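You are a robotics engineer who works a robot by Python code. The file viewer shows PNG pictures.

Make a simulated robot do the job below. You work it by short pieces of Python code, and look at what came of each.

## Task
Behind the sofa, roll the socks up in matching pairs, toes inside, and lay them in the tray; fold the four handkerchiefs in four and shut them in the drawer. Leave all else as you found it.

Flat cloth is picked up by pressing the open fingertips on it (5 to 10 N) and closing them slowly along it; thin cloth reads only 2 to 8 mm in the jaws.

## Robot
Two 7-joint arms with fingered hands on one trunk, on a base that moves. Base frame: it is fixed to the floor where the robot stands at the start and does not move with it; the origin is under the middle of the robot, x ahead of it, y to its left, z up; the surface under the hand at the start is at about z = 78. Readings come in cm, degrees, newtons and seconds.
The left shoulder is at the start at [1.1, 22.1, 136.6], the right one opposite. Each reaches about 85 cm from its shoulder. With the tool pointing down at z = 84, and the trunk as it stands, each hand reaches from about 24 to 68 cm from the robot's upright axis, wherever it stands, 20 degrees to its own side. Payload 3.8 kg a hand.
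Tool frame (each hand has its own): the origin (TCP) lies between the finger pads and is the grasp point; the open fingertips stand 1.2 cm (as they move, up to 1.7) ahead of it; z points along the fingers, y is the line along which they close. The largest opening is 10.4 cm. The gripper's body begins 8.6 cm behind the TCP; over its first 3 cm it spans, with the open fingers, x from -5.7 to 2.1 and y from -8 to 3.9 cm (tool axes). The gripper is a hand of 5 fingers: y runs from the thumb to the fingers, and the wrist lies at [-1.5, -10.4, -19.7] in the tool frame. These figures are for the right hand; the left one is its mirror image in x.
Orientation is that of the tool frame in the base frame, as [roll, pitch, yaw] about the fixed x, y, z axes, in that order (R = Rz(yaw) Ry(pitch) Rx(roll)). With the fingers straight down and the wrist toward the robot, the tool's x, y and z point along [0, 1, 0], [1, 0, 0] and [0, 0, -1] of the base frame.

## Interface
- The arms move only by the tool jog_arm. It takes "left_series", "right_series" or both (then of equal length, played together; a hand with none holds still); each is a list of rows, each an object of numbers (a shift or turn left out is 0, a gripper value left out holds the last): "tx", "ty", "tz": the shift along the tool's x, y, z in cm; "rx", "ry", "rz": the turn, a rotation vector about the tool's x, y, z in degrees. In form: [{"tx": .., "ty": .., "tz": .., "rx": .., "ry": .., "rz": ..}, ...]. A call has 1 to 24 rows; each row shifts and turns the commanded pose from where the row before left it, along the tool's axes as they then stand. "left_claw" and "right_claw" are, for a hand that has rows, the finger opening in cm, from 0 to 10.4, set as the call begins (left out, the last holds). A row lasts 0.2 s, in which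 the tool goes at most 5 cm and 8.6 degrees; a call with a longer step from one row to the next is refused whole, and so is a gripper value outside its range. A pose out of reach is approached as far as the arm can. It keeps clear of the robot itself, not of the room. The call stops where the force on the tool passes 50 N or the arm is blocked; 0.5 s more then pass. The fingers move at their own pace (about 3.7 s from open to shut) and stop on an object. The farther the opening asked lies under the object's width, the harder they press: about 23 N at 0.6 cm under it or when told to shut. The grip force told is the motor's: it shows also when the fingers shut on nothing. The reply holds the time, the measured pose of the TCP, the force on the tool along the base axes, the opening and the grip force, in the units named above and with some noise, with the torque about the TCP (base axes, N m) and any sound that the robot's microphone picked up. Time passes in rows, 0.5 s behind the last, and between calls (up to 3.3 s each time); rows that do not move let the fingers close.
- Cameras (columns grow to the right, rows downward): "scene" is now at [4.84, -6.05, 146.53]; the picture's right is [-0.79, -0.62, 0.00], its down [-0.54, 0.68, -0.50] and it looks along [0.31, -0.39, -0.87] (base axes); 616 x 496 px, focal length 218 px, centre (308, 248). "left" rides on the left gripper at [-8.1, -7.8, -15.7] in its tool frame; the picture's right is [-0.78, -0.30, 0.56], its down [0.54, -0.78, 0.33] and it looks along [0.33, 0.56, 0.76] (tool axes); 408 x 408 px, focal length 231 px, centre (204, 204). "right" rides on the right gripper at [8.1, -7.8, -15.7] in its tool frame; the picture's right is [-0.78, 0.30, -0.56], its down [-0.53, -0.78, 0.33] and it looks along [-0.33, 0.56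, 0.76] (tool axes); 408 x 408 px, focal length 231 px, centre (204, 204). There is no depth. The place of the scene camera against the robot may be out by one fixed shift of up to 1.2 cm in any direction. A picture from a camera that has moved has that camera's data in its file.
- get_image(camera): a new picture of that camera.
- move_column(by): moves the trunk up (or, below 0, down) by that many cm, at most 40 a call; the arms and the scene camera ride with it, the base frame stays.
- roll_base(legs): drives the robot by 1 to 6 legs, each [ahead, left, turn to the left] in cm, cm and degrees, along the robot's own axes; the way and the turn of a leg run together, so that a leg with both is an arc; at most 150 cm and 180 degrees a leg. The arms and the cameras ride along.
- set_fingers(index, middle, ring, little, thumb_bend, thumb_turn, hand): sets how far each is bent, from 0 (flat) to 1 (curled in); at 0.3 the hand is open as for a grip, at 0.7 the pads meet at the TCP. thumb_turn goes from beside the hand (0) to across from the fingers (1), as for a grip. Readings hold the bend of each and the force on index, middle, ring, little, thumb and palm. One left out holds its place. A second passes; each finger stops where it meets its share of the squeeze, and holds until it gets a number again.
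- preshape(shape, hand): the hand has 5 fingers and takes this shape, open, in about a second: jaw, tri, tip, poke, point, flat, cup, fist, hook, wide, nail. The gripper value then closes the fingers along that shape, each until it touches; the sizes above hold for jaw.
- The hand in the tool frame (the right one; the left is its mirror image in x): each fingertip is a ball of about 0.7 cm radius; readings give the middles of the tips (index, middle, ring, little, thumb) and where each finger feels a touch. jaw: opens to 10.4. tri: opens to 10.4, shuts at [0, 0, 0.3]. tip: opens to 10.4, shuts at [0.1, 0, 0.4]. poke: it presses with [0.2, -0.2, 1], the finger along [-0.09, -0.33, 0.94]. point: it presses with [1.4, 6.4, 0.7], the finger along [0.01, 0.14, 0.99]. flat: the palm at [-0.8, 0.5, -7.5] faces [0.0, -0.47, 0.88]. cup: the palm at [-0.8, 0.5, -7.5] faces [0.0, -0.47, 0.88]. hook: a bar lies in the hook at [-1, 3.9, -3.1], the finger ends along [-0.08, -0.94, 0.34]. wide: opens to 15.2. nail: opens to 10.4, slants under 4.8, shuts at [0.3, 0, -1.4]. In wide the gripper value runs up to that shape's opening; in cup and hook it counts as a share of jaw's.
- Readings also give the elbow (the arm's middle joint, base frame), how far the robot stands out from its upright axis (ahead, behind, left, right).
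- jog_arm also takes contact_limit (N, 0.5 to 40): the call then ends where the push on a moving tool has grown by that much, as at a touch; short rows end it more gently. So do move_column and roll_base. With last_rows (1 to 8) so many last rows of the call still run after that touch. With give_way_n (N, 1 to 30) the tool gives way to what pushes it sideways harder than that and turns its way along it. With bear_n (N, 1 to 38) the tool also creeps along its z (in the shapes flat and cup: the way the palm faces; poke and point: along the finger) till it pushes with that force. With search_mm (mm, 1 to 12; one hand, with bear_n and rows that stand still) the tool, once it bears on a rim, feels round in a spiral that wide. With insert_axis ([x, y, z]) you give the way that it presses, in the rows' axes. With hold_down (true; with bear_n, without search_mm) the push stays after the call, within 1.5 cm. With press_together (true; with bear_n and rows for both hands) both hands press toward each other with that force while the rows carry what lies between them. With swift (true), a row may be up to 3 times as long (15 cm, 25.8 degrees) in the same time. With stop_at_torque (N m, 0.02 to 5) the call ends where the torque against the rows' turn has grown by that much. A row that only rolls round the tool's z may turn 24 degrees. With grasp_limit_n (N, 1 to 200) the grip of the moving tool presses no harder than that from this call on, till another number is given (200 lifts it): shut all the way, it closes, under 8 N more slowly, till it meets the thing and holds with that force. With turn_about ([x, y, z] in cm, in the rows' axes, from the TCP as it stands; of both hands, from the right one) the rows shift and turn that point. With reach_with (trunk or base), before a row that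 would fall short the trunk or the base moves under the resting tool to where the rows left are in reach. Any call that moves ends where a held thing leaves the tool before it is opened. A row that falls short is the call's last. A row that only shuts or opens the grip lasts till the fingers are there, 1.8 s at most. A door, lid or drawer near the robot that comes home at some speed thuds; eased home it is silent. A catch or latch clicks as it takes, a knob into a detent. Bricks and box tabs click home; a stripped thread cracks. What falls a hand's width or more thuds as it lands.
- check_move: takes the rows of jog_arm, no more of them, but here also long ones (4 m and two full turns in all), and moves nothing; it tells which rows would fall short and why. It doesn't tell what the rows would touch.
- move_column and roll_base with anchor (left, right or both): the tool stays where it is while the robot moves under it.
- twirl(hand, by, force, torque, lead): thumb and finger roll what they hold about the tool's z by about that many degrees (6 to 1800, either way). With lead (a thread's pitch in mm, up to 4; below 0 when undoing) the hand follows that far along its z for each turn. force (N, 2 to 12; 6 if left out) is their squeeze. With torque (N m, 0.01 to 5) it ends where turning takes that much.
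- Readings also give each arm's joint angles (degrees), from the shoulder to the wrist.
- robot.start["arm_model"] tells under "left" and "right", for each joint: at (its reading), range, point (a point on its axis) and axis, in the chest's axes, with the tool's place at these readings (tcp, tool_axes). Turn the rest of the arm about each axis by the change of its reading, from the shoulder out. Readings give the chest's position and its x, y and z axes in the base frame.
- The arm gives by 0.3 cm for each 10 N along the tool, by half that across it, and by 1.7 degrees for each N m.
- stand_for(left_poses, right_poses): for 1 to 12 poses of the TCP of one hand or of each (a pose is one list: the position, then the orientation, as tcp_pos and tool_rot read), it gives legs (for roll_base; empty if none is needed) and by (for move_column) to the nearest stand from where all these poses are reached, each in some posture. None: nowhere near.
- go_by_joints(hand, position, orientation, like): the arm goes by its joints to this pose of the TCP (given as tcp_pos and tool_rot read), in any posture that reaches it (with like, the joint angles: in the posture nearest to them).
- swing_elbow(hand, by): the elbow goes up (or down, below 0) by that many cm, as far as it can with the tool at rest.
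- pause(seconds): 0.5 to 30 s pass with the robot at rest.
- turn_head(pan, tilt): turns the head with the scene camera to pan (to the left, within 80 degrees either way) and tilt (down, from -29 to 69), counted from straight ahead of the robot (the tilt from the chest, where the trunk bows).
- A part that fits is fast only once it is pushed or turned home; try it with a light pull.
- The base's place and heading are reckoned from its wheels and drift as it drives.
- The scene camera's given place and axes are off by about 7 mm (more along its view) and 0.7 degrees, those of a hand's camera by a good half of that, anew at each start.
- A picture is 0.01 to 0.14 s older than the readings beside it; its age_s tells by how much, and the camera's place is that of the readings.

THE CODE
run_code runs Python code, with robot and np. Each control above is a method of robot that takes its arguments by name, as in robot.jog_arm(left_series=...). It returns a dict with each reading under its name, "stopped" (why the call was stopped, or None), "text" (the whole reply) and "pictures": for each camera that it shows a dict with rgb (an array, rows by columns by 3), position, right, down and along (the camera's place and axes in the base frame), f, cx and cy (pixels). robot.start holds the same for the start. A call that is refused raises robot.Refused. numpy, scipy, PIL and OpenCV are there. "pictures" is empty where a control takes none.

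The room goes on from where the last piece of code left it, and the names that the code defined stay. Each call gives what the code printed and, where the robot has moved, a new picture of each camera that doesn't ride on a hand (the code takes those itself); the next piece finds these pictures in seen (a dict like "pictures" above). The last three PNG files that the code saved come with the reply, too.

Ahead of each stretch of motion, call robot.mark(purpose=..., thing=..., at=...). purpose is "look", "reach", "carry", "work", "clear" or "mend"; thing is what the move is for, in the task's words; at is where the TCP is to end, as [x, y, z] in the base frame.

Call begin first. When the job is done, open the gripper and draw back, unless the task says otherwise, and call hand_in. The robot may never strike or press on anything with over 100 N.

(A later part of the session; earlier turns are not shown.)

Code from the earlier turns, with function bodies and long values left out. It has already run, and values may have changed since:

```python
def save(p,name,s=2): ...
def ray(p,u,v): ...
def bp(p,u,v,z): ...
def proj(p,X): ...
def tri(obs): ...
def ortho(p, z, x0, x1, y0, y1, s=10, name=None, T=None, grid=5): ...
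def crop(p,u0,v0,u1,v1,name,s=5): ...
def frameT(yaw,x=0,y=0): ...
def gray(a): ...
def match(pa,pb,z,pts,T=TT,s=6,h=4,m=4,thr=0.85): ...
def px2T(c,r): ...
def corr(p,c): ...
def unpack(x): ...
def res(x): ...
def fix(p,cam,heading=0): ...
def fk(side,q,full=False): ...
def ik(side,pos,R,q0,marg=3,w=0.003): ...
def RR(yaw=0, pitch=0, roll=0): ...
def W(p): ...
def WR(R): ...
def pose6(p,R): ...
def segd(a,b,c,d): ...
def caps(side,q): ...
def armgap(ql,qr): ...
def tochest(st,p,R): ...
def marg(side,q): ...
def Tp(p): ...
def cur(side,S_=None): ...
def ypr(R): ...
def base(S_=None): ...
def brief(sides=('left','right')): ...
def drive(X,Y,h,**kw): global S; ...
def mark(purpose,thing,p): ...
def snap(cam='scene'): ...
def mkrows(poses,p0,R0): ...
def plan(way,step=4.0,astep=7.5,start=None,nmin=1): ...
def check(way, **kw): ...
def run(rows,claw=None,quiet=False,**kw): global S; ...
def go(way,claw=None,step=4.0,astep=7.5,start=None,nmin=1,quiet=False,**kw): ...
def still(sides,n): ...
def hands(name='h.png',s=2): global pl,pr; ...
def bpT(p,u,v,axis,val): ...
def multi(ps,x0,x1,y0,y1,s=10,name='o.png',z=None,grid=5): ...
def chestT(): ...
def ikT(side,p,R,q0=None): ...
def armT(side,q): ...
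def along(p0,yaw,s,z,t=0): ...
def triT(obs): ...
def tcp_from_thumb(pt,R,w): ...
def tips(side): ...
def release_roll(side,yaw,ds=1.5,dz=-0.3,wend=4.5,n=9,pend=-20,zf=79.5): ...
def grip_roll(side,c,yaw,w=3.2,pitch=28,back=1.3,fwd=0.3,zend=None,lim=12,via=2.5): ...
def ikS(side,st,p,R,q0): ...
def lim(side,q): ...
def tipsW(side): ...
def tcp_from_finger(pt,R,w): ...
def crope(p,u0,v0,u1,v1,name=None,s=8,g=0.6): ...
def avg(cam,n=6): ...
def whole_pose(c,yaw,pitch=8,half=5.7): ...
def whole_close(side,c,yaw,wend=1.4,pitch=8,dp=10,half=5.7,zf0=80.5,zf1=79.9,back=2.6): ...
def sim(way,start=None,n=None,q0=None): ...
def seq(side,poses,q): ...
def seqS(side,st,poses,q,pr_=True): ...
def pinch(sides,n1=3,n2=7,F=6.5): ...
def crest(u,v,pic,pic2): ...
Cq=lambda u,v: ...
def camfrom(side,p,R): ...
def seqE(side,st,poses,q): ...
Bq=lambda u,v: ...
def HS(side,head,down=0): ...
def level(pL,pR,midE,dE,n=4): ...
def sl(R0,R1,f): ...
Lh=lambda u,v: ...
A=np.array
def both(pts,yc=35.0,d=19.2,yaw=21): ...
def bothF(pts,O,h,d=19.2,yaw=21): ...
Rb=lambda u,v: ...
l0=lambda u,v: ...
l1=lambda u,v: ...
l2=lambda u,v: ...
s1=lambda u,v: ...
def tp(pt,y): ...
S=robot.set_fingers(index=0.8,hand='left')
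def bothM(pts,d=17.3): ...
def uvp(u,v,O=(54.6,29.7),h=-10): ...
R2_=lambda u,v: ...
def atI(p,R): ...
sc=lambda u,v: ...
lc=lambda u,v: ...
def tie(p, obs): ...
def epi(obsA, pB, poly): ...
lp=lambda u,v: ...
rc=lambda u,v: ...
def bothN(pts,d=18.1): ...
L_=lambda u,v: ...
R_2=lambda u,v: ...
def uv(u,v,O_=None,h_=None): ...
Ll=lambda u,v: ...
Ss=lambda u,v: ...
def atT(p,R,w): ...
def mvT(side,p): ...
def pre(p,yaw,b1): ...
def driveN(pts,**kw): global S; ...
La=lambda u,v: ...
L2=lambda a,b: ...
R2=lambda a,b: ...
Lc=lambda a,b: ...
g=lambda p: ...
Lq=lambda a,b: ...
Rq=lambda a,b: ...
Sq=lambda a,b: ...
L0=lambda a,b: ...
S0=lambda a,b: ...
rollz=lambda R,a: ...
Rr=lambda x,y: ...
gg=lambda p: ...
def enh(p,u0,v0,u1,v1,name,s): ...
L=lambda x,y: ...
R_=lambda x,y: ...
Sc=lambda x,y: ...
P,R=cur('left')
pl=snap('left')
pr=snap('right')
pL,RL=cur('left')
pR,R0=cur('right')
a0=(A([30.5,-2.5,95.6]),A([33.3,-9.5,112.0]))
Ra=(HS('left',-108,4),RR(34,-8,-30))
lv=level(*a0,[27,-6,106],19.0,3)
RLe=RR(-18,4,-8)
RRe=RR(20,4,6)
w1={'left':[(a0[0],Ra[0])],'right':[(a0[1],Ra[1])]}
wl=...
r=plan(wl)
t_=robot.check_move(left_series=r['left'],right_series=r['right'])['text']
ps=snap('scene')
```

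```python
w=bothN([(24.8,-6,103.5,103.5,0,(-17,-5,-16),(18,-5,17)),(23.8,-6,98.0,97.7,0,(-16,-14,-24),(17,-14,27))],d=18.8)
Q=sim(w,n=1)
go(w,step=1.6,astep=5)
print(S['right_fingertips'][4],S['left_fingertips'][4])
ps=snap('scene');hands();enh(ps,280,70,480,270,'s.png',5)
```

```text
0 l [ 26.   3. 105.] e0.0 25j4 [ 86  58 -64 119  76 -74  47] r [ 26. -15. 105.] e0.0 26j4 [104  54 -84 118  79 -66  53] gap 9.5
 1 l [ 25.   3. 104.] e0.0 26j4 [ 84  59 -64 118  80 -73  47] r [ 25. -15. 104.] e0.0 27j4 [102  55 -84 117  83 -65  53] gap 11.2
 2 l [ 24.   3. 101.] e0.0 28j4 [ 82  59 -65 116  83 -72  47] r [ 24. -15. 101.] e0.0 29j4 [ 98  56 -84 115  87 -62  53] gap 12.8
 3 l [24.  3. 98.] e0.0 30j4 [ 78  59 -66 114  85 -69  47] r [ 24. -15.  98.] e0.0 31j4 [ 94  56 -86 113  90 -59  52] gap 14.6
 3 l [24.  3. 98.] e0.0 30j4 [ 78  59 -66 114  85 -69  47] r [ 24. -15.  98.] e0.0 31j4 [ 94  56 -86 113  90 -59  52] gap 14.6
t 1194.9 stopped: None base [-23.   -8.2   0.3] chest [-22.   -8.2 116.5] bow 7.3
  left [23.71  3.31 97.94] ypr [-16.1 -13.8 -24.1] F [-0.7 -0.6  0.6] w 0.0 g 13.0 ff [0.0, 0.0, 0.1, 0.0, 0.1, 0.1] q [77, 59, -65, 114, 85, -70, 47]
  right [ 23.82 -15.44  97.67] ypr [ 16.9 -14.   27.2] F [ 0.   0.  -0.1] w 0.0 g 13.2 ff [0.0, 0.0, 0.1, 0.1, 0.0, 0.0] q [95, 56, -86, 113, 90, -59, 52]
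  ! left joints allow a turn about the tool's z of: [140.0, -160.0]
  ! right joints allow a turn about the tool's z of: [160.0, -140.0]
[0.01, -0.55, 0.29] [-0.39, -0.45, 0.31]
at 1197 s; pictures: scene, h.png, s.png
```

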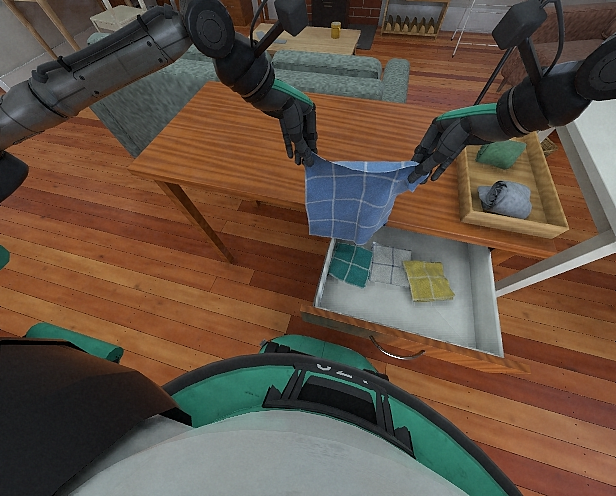

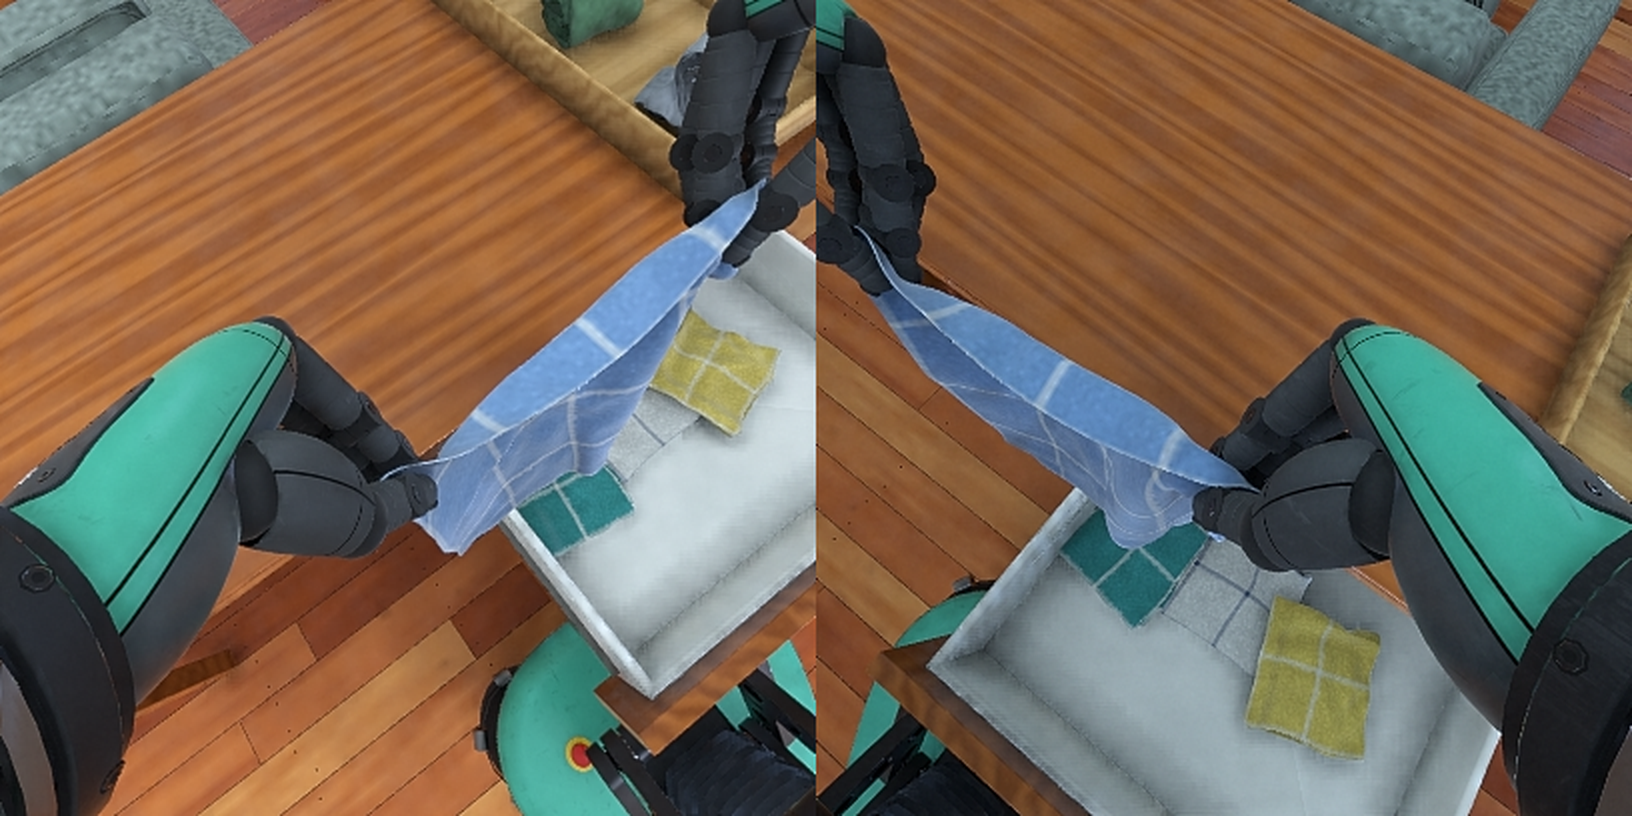

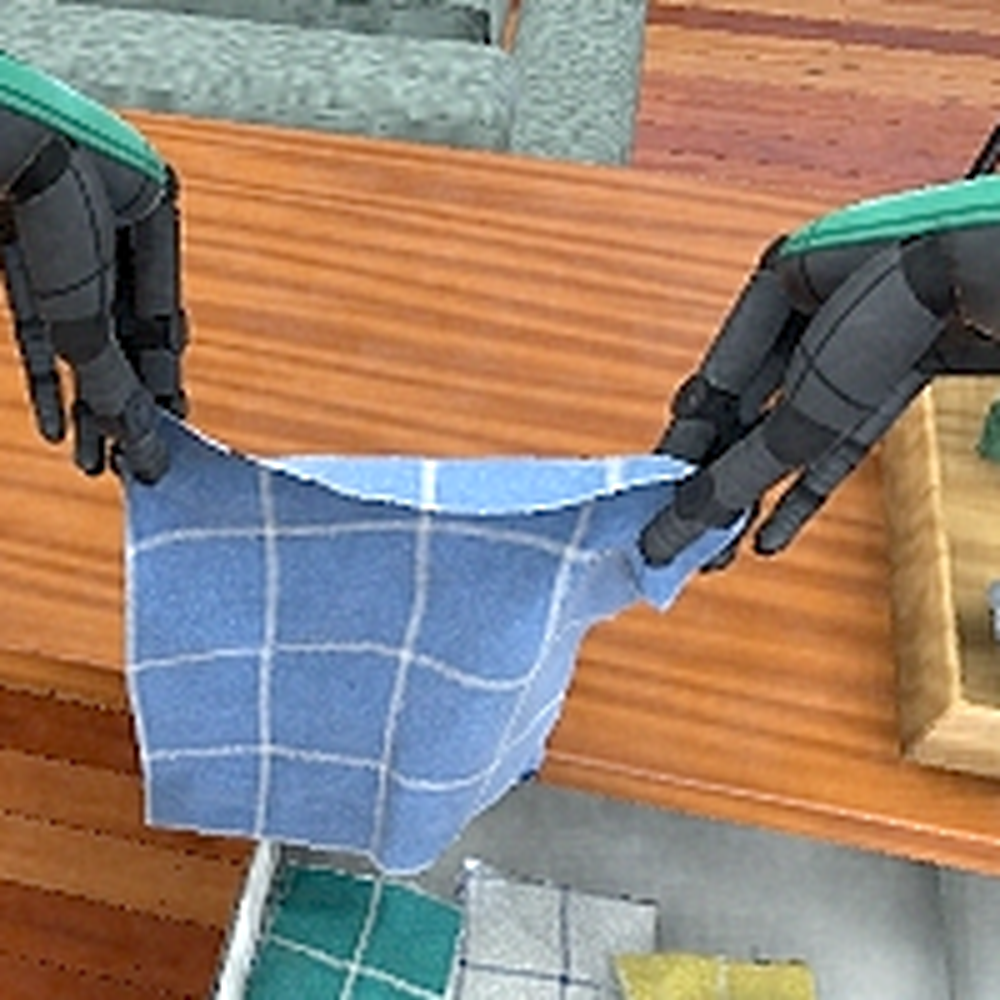

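```python
w=bothN([(23.0,-6,97.0,96.8,0,(-15,-6,-12),(16,-6,4)),(27,-5.6,96.8,96.6,0,(-15,-1,-10),(16,-1,1)),(33,-5,96.2,96.0,0,(-15,5,-10),(16,5,1)),(38.5,-4.5,95,94.8,0,(-15,10,-10),(16,10,1)),(42.3,-4.3,93.3,93.1,0,(-15,13,-10),(16,13,1))],d=19.0)
Q=sim(w,n=2)
go(w,step=1.3,astep=5)
print(S['right_fingertips'][4],S['left_fingertips'][4])
ps=snap('scene');hands();enh(ps,280,80,460,240,'s.png',6)
multi([ps,pl,pr],22,52,-24,14,s=14,name='o.png',grid=5)
```

```text
0 l [23.  3. 98.] e0.0 26j4 [ 77  60 -65 118  81 -70  48] r [ 23. -15.  97.] e0.0 27j4 [ 97  56 -87 117  83 -61  55] gap 12.1
 2 l [23.  3. 97.] e0.0 21j4 [ 78  60 -67 123  72 -71  51] r [ 23. -15.  97.] e0.0 23j4 [100  52 -90 121  71 -68  61] gap 7.3
 4 l [28.  4. 97.] e0.0 27j4 [ 78  57 -69 117  64 -66  48] r [ 28. -15.  97.] e0.0 28j4 [100  46 -93 116  60 -67  61] gap 5.7
 6 l [35.  5. 96.] e0.0 39j4 [ 77  53 -69 105  60 -56  42] r [ 35. -14.  96.] e0.0 40j4 [ 97  41 -94 104  53 -58  59] gap 6.7
 8 l [42.  5. 93.] e0.0 54j4 [ 75  46 -70  90  57 -45  35] r [ 42. -14.  93.] e0.0 52j3 [ 93  35 -95  89  47 -47  57] gap 7.5
 8 l [42.  5. 93.] e0.0 54j4 [ 75  46 -70  90  57 -45  35] r [ 42. -14.  93.] e0.0 52j3 [ 93  35 -95  89  47 -47  57] gap 7.5
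t 1201.6 stopped: None base [-23.   -8.2   0.3] chest [-22.1  -8.2 116.7] bow 7.2
  left [42.31  5.28 93.28] ypr [-15.   12.6  -9.7] F [-0.7 -0.5  0. ] w 0.0 g 12.8 ff [0.0, 0.1, 0.0, 0.0, 0.0, 0.1] q [75, 46, -70, 90, 57, -45, 35]
  right [ 42.25 -13.73  93.2 ] ypr [16.3 13.1  0.9] F [-0.   0.4  0. ] w 0.0 g 12.9 ff [0.1, 0.1, 0.0, 0.0, 0.0, 0.0] q [93, 35, -95, 89, 47, -47, 57]
  ! left joints allow a turn about the tool's z of: [90.0, -130.0]
  ! right joints allow a turn about the tool's z of: [110.0, -30.0]
[0.01, -0.55, 0.29] [-0.39, -0.45, 0.31]
at 1202 s; pictures: scene, h.png, s.png, o.png
```

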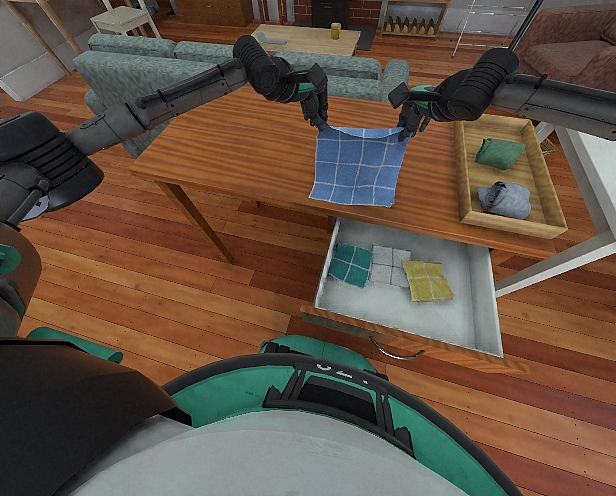

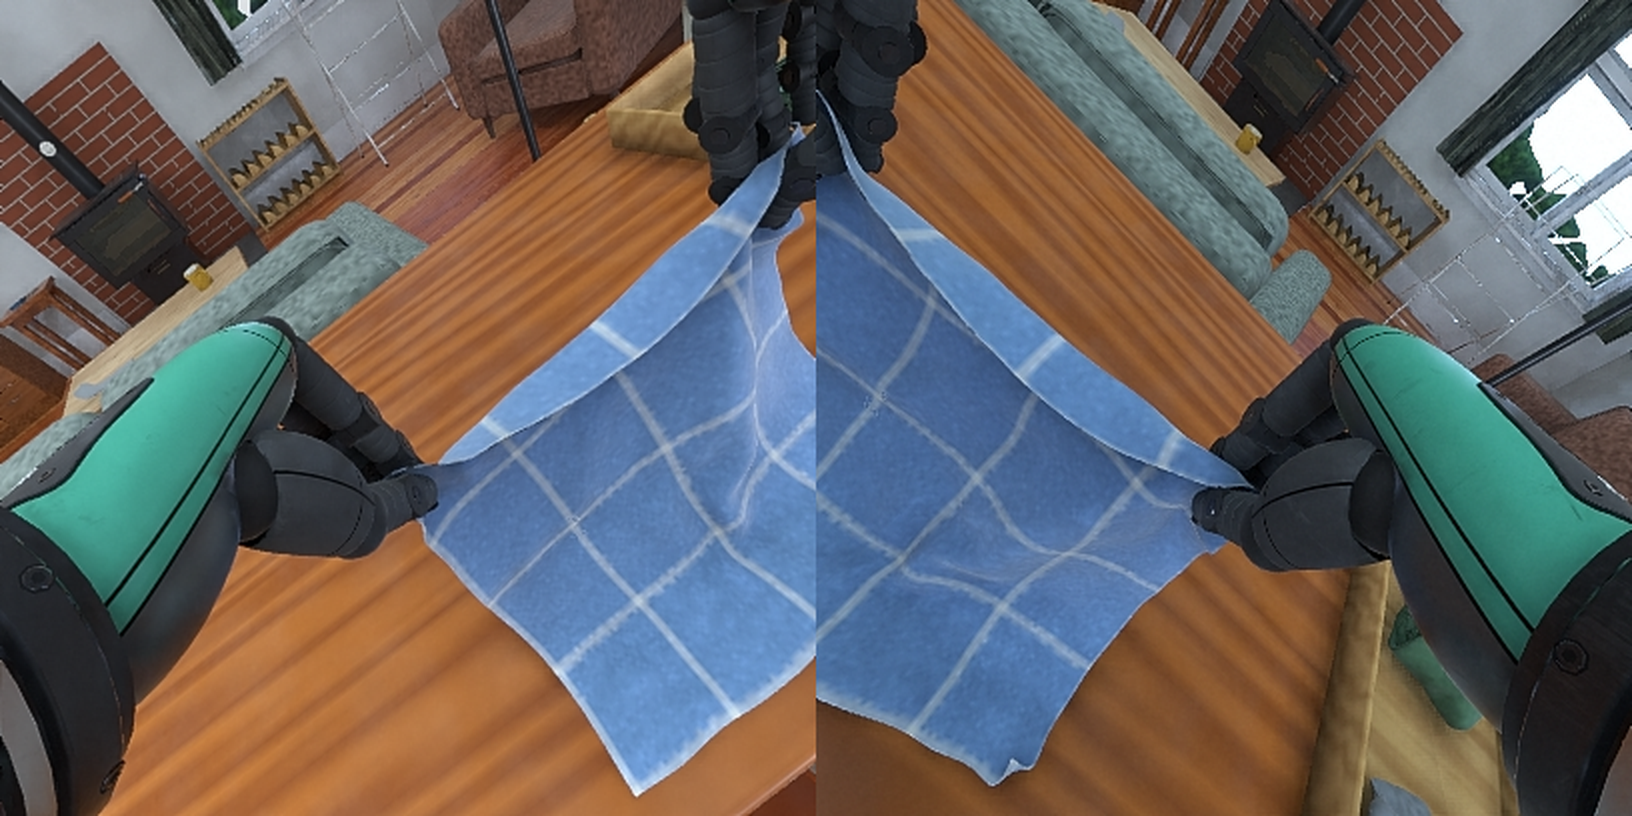

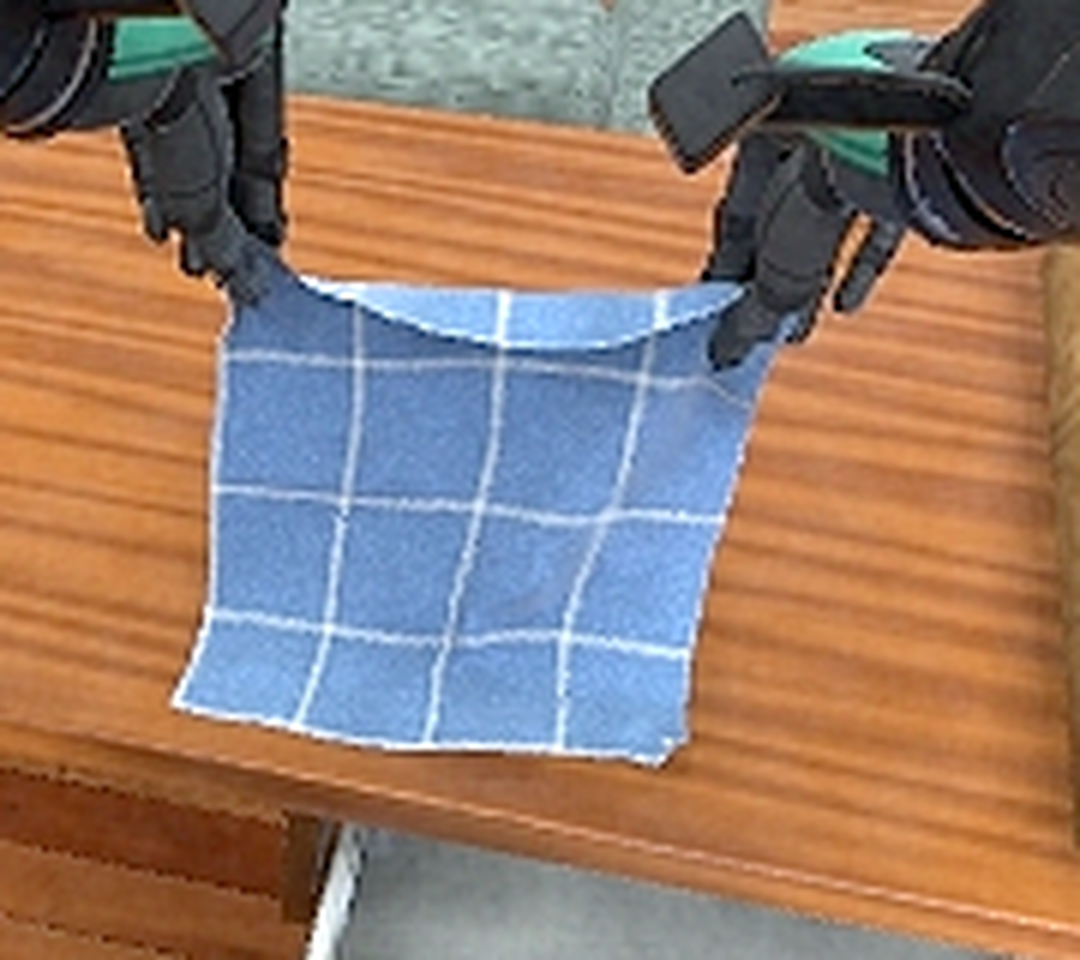

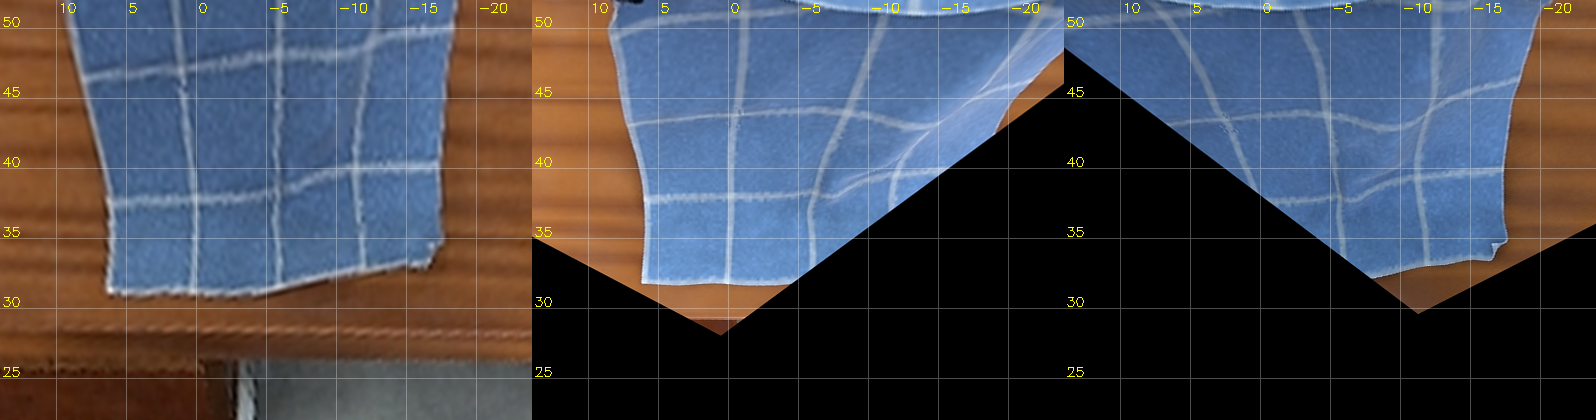

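```python
Sc=lambda x,y:(ps,280+x/6,80+y/6);L=lambda x,y:(pl,x/2,y/2);Rr=lambda x,y:(pr,(x-816)/2,y/2)
F_={'t12':[Sc(502,345),L(640,357),Rr(1020,376)],'cr12':[Sc(503,291),L(592,323),Rr(1060,335)],'t6':[Sc(357,303),L(505,435),Rr(903,243)],'t18':[Sc(660,325),L(750,235),Rr(1160,466)],'cr18':[Sc(661,291),L(707,215),Rr(1178,432)],
'r6_6':[Sc(358,364),L(520,450),Rr(932,300)],'r6_12':[Sc(499,364),L(620,378),Rr(1030,405)],'r6_18':[Sc(644,378),L(738,280),Rr(1137,480)],'r6_0':[Sc(224,356),L(430,543)],'r6_24':[Sc(752,405),L(775,235)],
'r12_0':[Sc(215,489),L(492,604)],'r12_12':[Sc(481,507),L(668,450),Rr(977,478)],'r12_24':[Sc(722,520),Rr(1158,590)],'S':[Sc(175,707),L(638,795)],'V':[Sc(660,763),Rr(995,785)],'b6':[Sc(300,725),L(735,716)],'b18':[Sc(562,748),Rr(915,730)]}
for k,v in F_.items(): print(k,triT(v))
```

```text
t12 (array([40.51, -5.27, 92.45]), np.float64(1.7))
cr12 (array([42.52, -4.94, 93.43]), np.float64(2.4))
t6 (array([41.04,  0.81, 92.99]), np.float64(3.1))
t18 (array([ 40.83, -11.12,  93.84]), np.float64(0.8))
cr18 (array([ 42.33, -10.85,  94.36]), np.float64(2.7))
r6_6 (array([42.66,  0.47, 89.32]), np.float64(3.7))
r6_12 (array([42.04, -5.43, 90.04]), np.float64(4.3))
r6_18 (array([ 41.44, -11.17,  91.27]), np.float64(3.1))
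r6_0 (array([42.53,  6.56, 88.56]), np.float64(1.0))
r6_24 (array([ 43.54, -16.19,  89.17]), np.float64(0.7))
r12_0 (array([40.96,  6.5 , 82.57]), np.float64(1.4))
r12_12 (array([40.68, -5.91, 84.29]), np.float64(1.3))
r12_24 (array([ 43.25, -16.79,  83.36]), np.float64(0.5))
S (array([31.83,  6.29, 77.08]), np.float64(1.1))
V (array([ 33.59, -16.66,  77.39]), np.float64(0.2))
b6 (array([31.89,  0.18, 77.38]), np.float64(0.2))
b18 (array([ 33.33, -12.07,  77.48]), np.float64(0.2))
at 1202 s; pictures: none, as the robot has not moved
```

```python
w=bothN([(45.0,-4.5,91,90.3,4,(-15,15,-11),(15,15,3)),(45.0,-4.5,88.4,87.4,6,(-14,18,-11),(13,18,4)),(42.8,-4.6,86.2,85.5,7,(-13,23,-11),(12,23,5)),(39.6,-4.7,84.4,84.0,8,(-11,29,-11),(10,29,6)),(36.9,-4.75,83.0,82.8,8.3,(-10,35,-11),(8,35,6))],d=19.3)
w2=bothN([(35.4,-4.75,81.9,81.9,8.3,(-9,39,-11),(7,39,6)),(34.6,-4.75,80.85,80.85,8.3,(-9,40,-11),(7,40,6))],d=19.3)
Q=sim({s:w[s]+w2[s] for s in w},n=1)
r=plan({s:w[s]+w2[s] for s in w});print(robot.check_move(left_series=r['left'],right_series=r['right'])['text'][:100])
```

```text
0 l [44.  5. 92.] e0.0 59j4 [ 73  43 -70  85  53 -42  38] r [ 45. -14.  91.] e0.0 52j3 [ 91  32 -95  80  50 -38  50] gap 8.5
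 1 l [44.  5. 89.] e0.0 57j4 [ 67  43 -68  87  39 -39  48] r [ 46. -14.  88.] e0.0 52j3 [ 86  32 -95  77  43 -31  54] gap 8.6
 2 l [42.  5. 86.] e0.0 49j4 [ 56  45 -64  95  20 -38  61] r [ 44. -14.  85.] e0.0 59j2 [ 76  36 -88  83  25 -29  64] gap 8.9
 3 l [38.  5. 85.] e0.0 42j4 [ 44  46 -58 102   0 -39  73] r [ 41. -14.  84.] e0.0 53j4 [ 64  40 -80  91   5 -30  74] gap 8.6
 4 l [36.  5. 83.] e0.0 37j4 [ 32  46 -53 107 -20 -39  84] r [ 38. -14.  83.] e0.0 47j4 [ 51  41 -72  97 -16 -32  84] gap 8.1
 5 l [33.  5. 81.] e0.0 37j4 [ 23  44 -50 107 -39 -38  94] r [ 36. -14.  81.] e0.0 46j4 [ 41  41 -67  98 -35 -32  95] gap 7.7
 5 l [33.  5. 81.] e0.0 37j4 [ 23  44 -50 107 -39 -38  94] r [ 36. -14.  81.] e0.0 46j4 [ 41  41 -67  98 -35 -32  95] gap 7.7
every row is in reach
left fingertips at the last pose, as now bent (base frame): [[33.5, -7.3, 80.9
at 1202 s; pictures: scene
```

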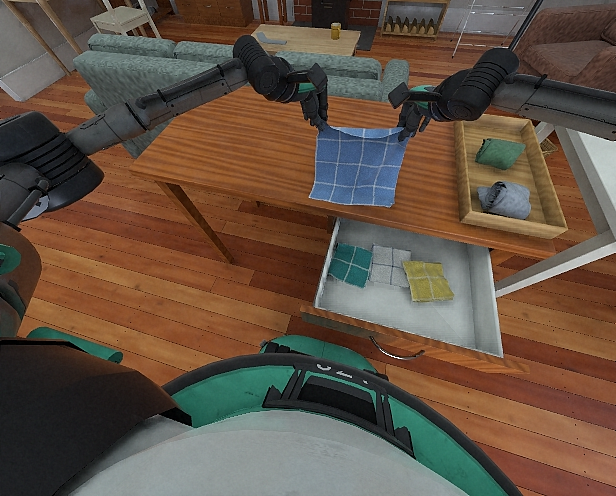

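```python
mark('work','blue handkerchief (first fold)',w2['left'][-1][0])
go(w,step=1.3,astep=4)
print(S['right_fingertips'][4],S['left_fingertips'][4])
ps=snap('scene');hands();enh(ps,280,115,440,235,'s.png',7)
multi([ps,pl,pr],22,52,-24,14,s=14,name='o.png',grid=5)
```

```text
t 1205.0 stopped: None base [-23.   -8.2   0.3] chest [-22.1  -8.2 116.6] bow 7.2
  left [35.58  4.73 83.05] ypr [ -1.4  35.3 -11.2] F [-0.4 -0.  -0.3] w 0.0 g 13.4 ff [0.0, 0.1, 0.0, 0.1, 0.0, 0.0] q [36, 47, -57, 107, -22, -39, 88]
  right [ 38.3  -14.32  82.79] ypr [16.  34.8  5.8] F [ 0.2  0.2 -0.3] w 0.0 g 13.3 ff [0.0, 0.0, 0.1, 0.0, 0.1, 0.1] q [54, 42, -75, 97, -17, -33, 87]
  ! left joints allow a turn about the tool's z of: [320.0, -180.0]
  ! right joints allow a turn about the tool's z of: [190.0, -320.0]
[0.01, -0.55, 0.29] [-0.39, -0.45, 0.31]
at 1206 s; pictures: scene, h.png, s.png, o.png
```

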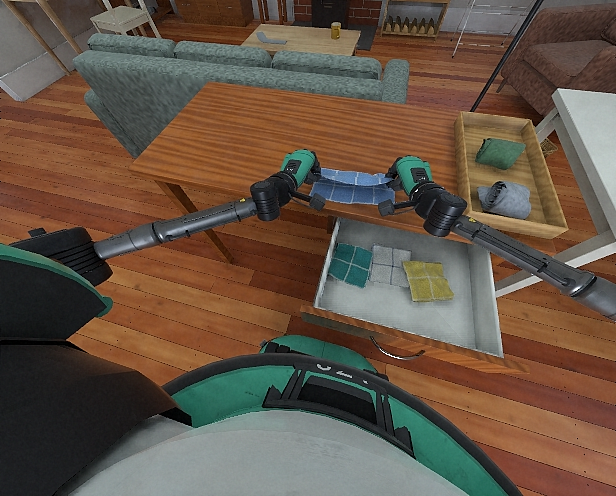

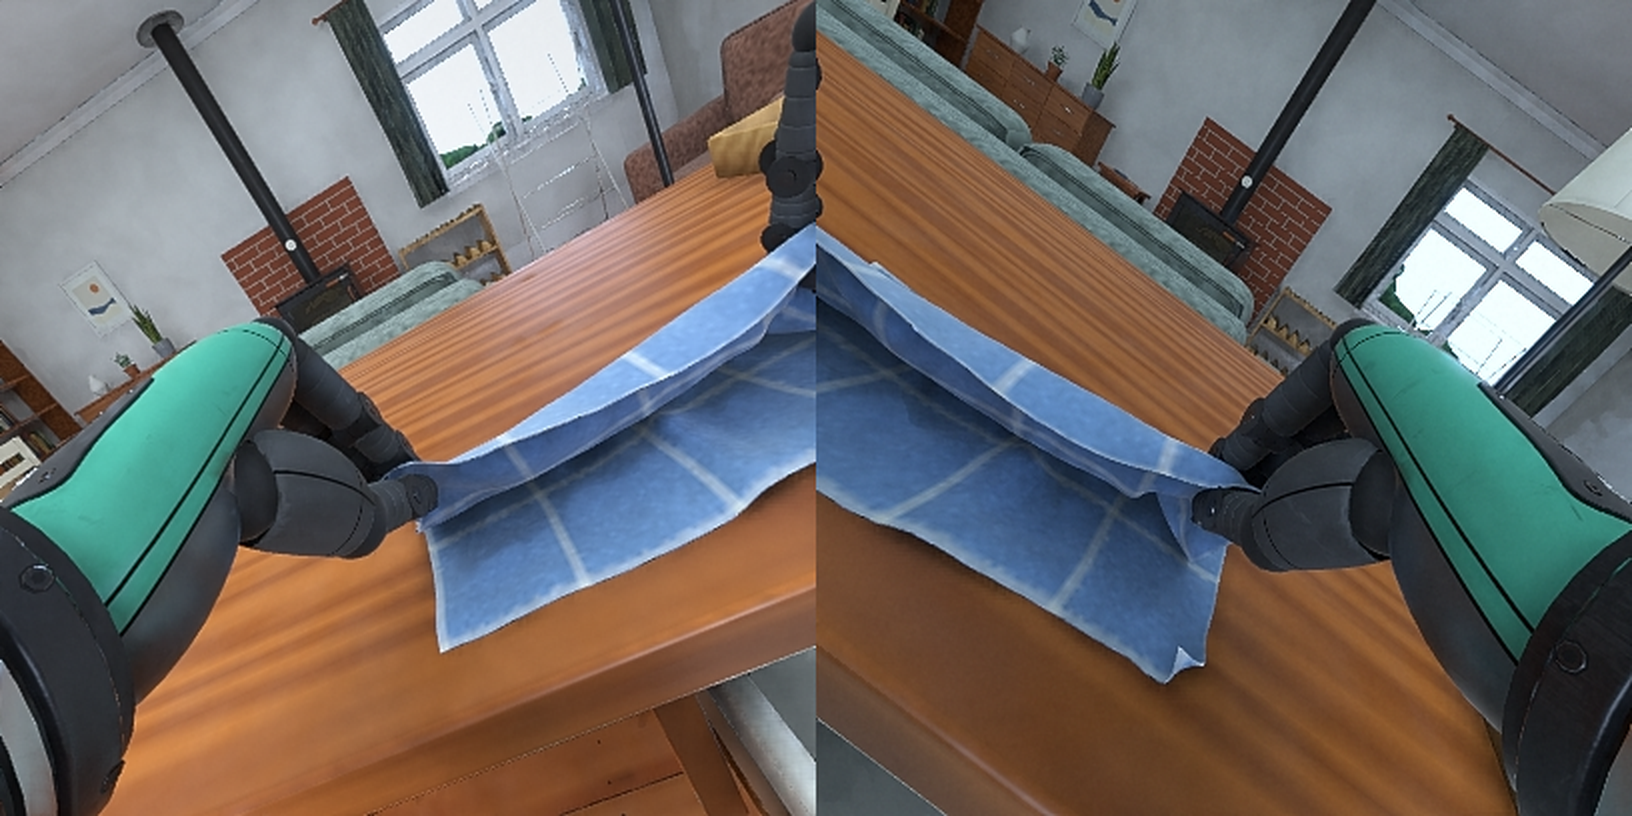

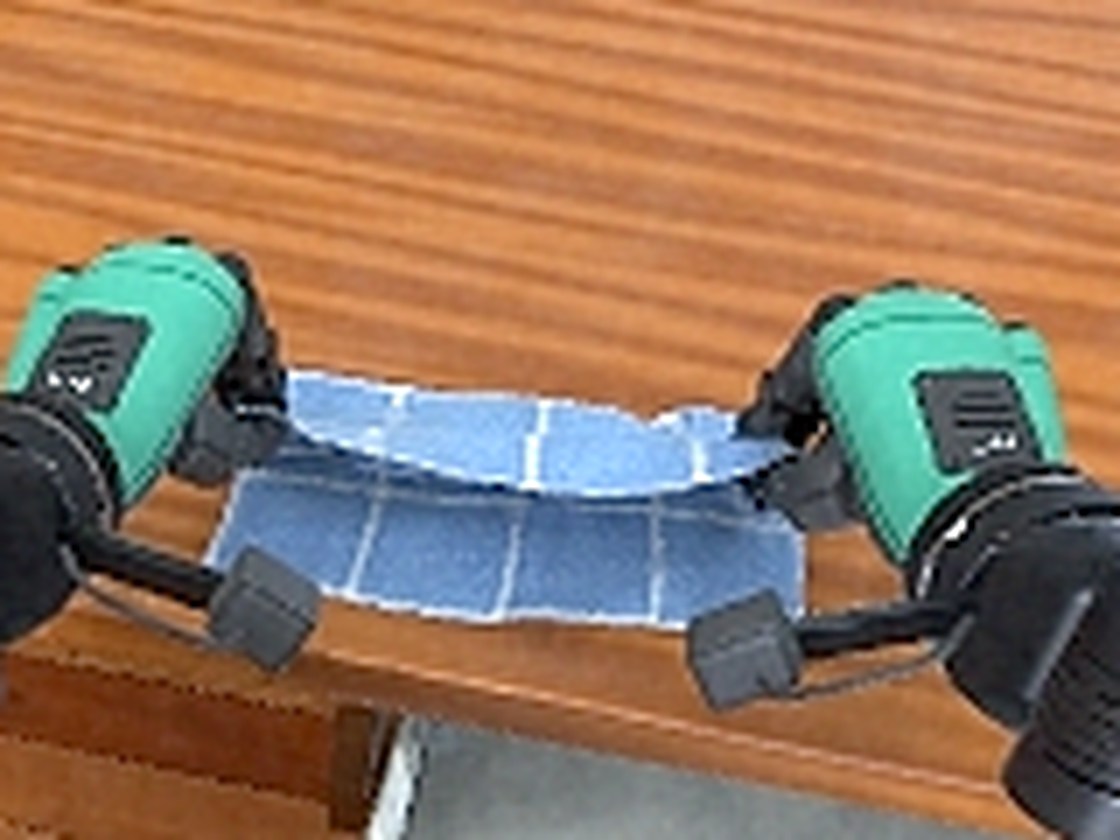

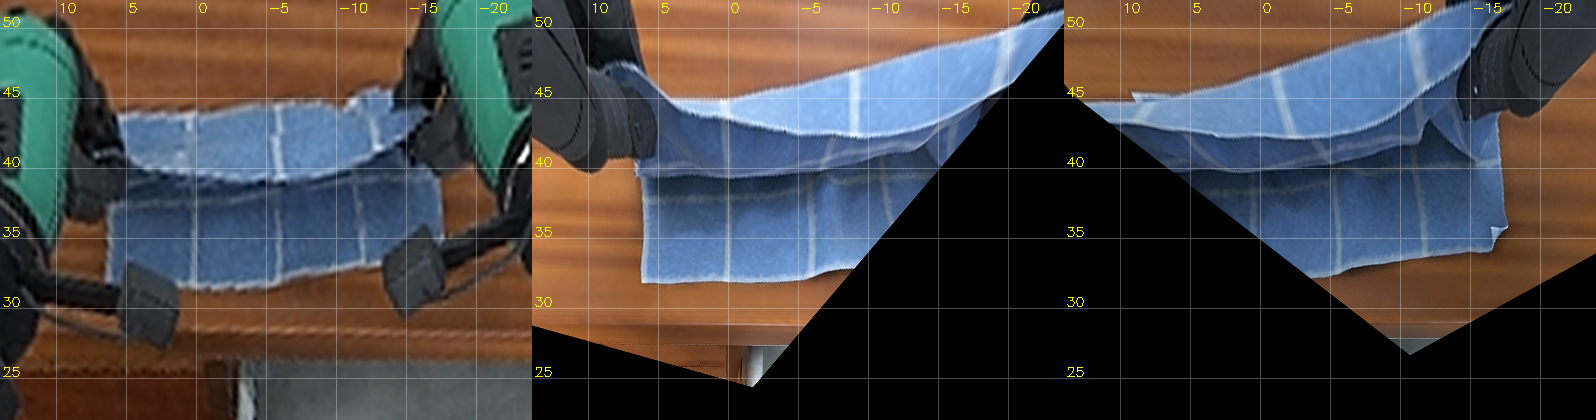

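```python
w2=bothN([(35.0,-4.75,82.6,82.5,8.3,(-9,40,-11),(7,40,6)),(34.0,-4.75,81.8,81.8,8.3,(-9,43,-11),(7,43,6)),(34.1,-4.75,80.95,80.95,8.0,(-9,44,-11),(7,44,6))],d=19.4)
go(w2,step=0.9,astep=4)
print(S['right_fingertips'][4],S['left_fingertips'][4])
ps=snap('scene');hands();enh(ps,280,115,440,235,'s.png',7)
multi([ps,pl,pr],22,52,-24,14,s=14,name='o.png',grid=5)
```

```text
t 1207.1 stopped: None base [-23.   -8.2   0.3] chest [-22.   -8.2 116.5] bow 7.3
  left [32.77  4.81 80.85] ypr [ -1.   43.5 -10.9] F [-0.2 -0.2  0. ] w 0.0 g 13.0 ff [0.1, 0.1, 0.0, 0.0, 0.0, 0.0] q [24, 46, -54, 107, -48, -39, 103]
  right [ 35.48 -14.34  80.88] ypr [15.3 43.9  6.3] F [0.1 0.1 0.2] w 0.0 g 12.8 ff [0.1, 0.0, 0.1, 0.0, 0.1, 0.0] q [40, 42, -68, 99, -46, -33, 104]
  ! left joints allow a turn about the tool's z of: [310.0, -150.0]
  ! right joints allow a turn about the tool's z of: [180.0, -300.0]
[0.01, -0.55, 0.29] [-0.39, -0.45, 0.31]
at 1207 s; pictures: scene, h.png, s.png, o.png
```

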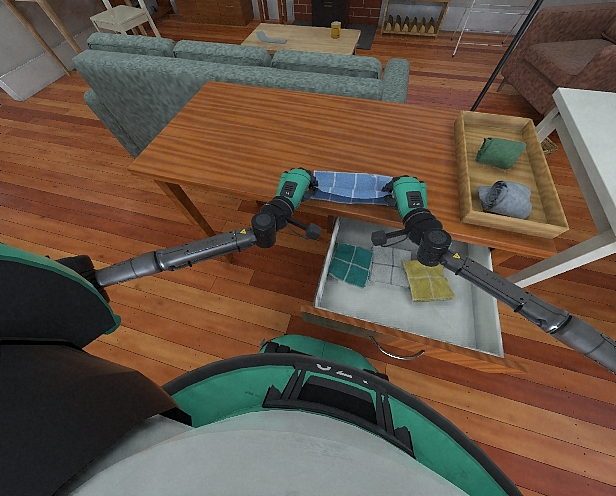

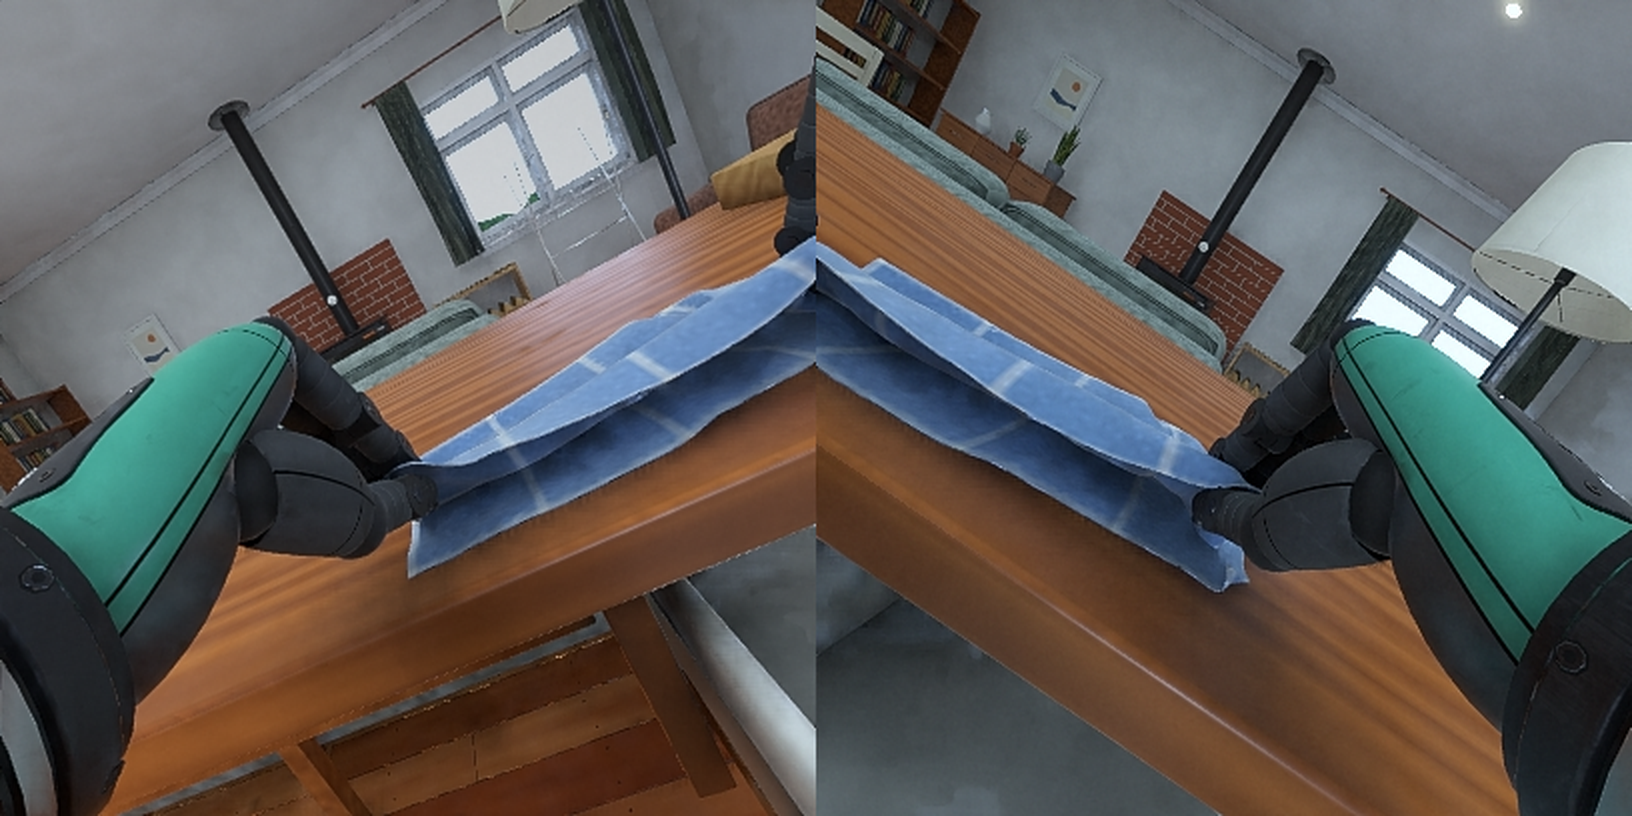

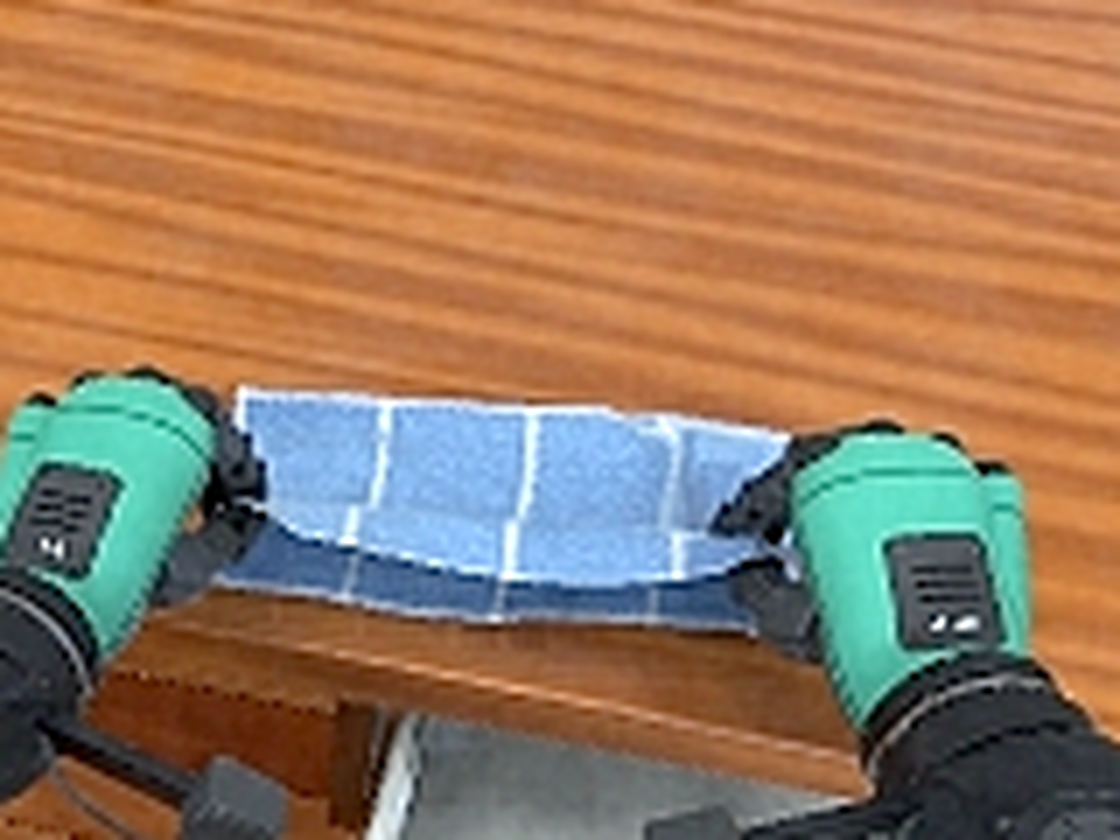

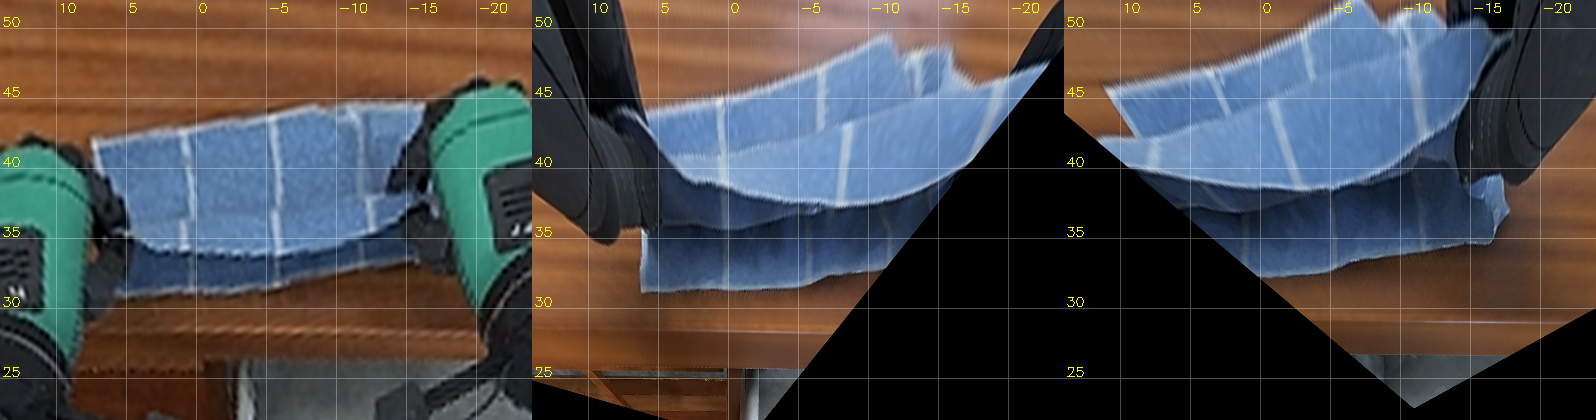

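```python
Sc=lambda x,y:(ps,280+x/7,115+y/7);L=lambda x,y:(pl,x/2,y/2);Rr=lambda x,y:(pr,(x-816)/2,y/2)
F_={'t12':[Sc(508,580),L(668,380),Rr(995,392)],'cr12':[Sc(511,522),L(633,352),Rr(1025,360)],'f12':[Sc(533,408),L(585,360),Rr(1087,378)],'b12':[Sc(497,620),L(690,435),Rr(958,445)],'t6':[Sc(347,542),L(512,445),Rr(870,297)],'f6':[Sc(386,400),L(490,418),Rr(990,325)],'t18':[Sc(680,580),Rr(1162,472),L(805,278)],'b6':[Sc(345,597),L(545,505)],'b18':[Sc(655,625),Rr(1120,530)]}
for k,v in F_.items(): print(k,triT(v))
enh(pl,195,140,408,300,'l.png',6);enh(pr,0,120,230,305,'r.png',5)
```

```text
t12 (array([31.68, -5.89, 80.61]), np.float64(5.9))
cr12 (array([33.41, -5.59, 81.62]), np.float64(3.2))
f12 (array([41.46, -5.49, 79.86]), np.float64(2.9))
b12 (array([31.53, -5.77, 78.37]), np.float64(5.4))
t6 (array([32.46,  0.23, 80.56]), np.float64(10.0))
f6 (array([41.41,  0.64, 79.27]), np.float64(3.0))
t18 (array([ 32.78, -12.01,  81.18]), np.float64(4.3))
b6 (array([30.89,  0.2 , 78.45]), np.float64(1.1))
b18 (array([ 31.45, -11.87,  79.58]), np.float64(1.7))
at 1207 s; pictures: l.png, r.png
```

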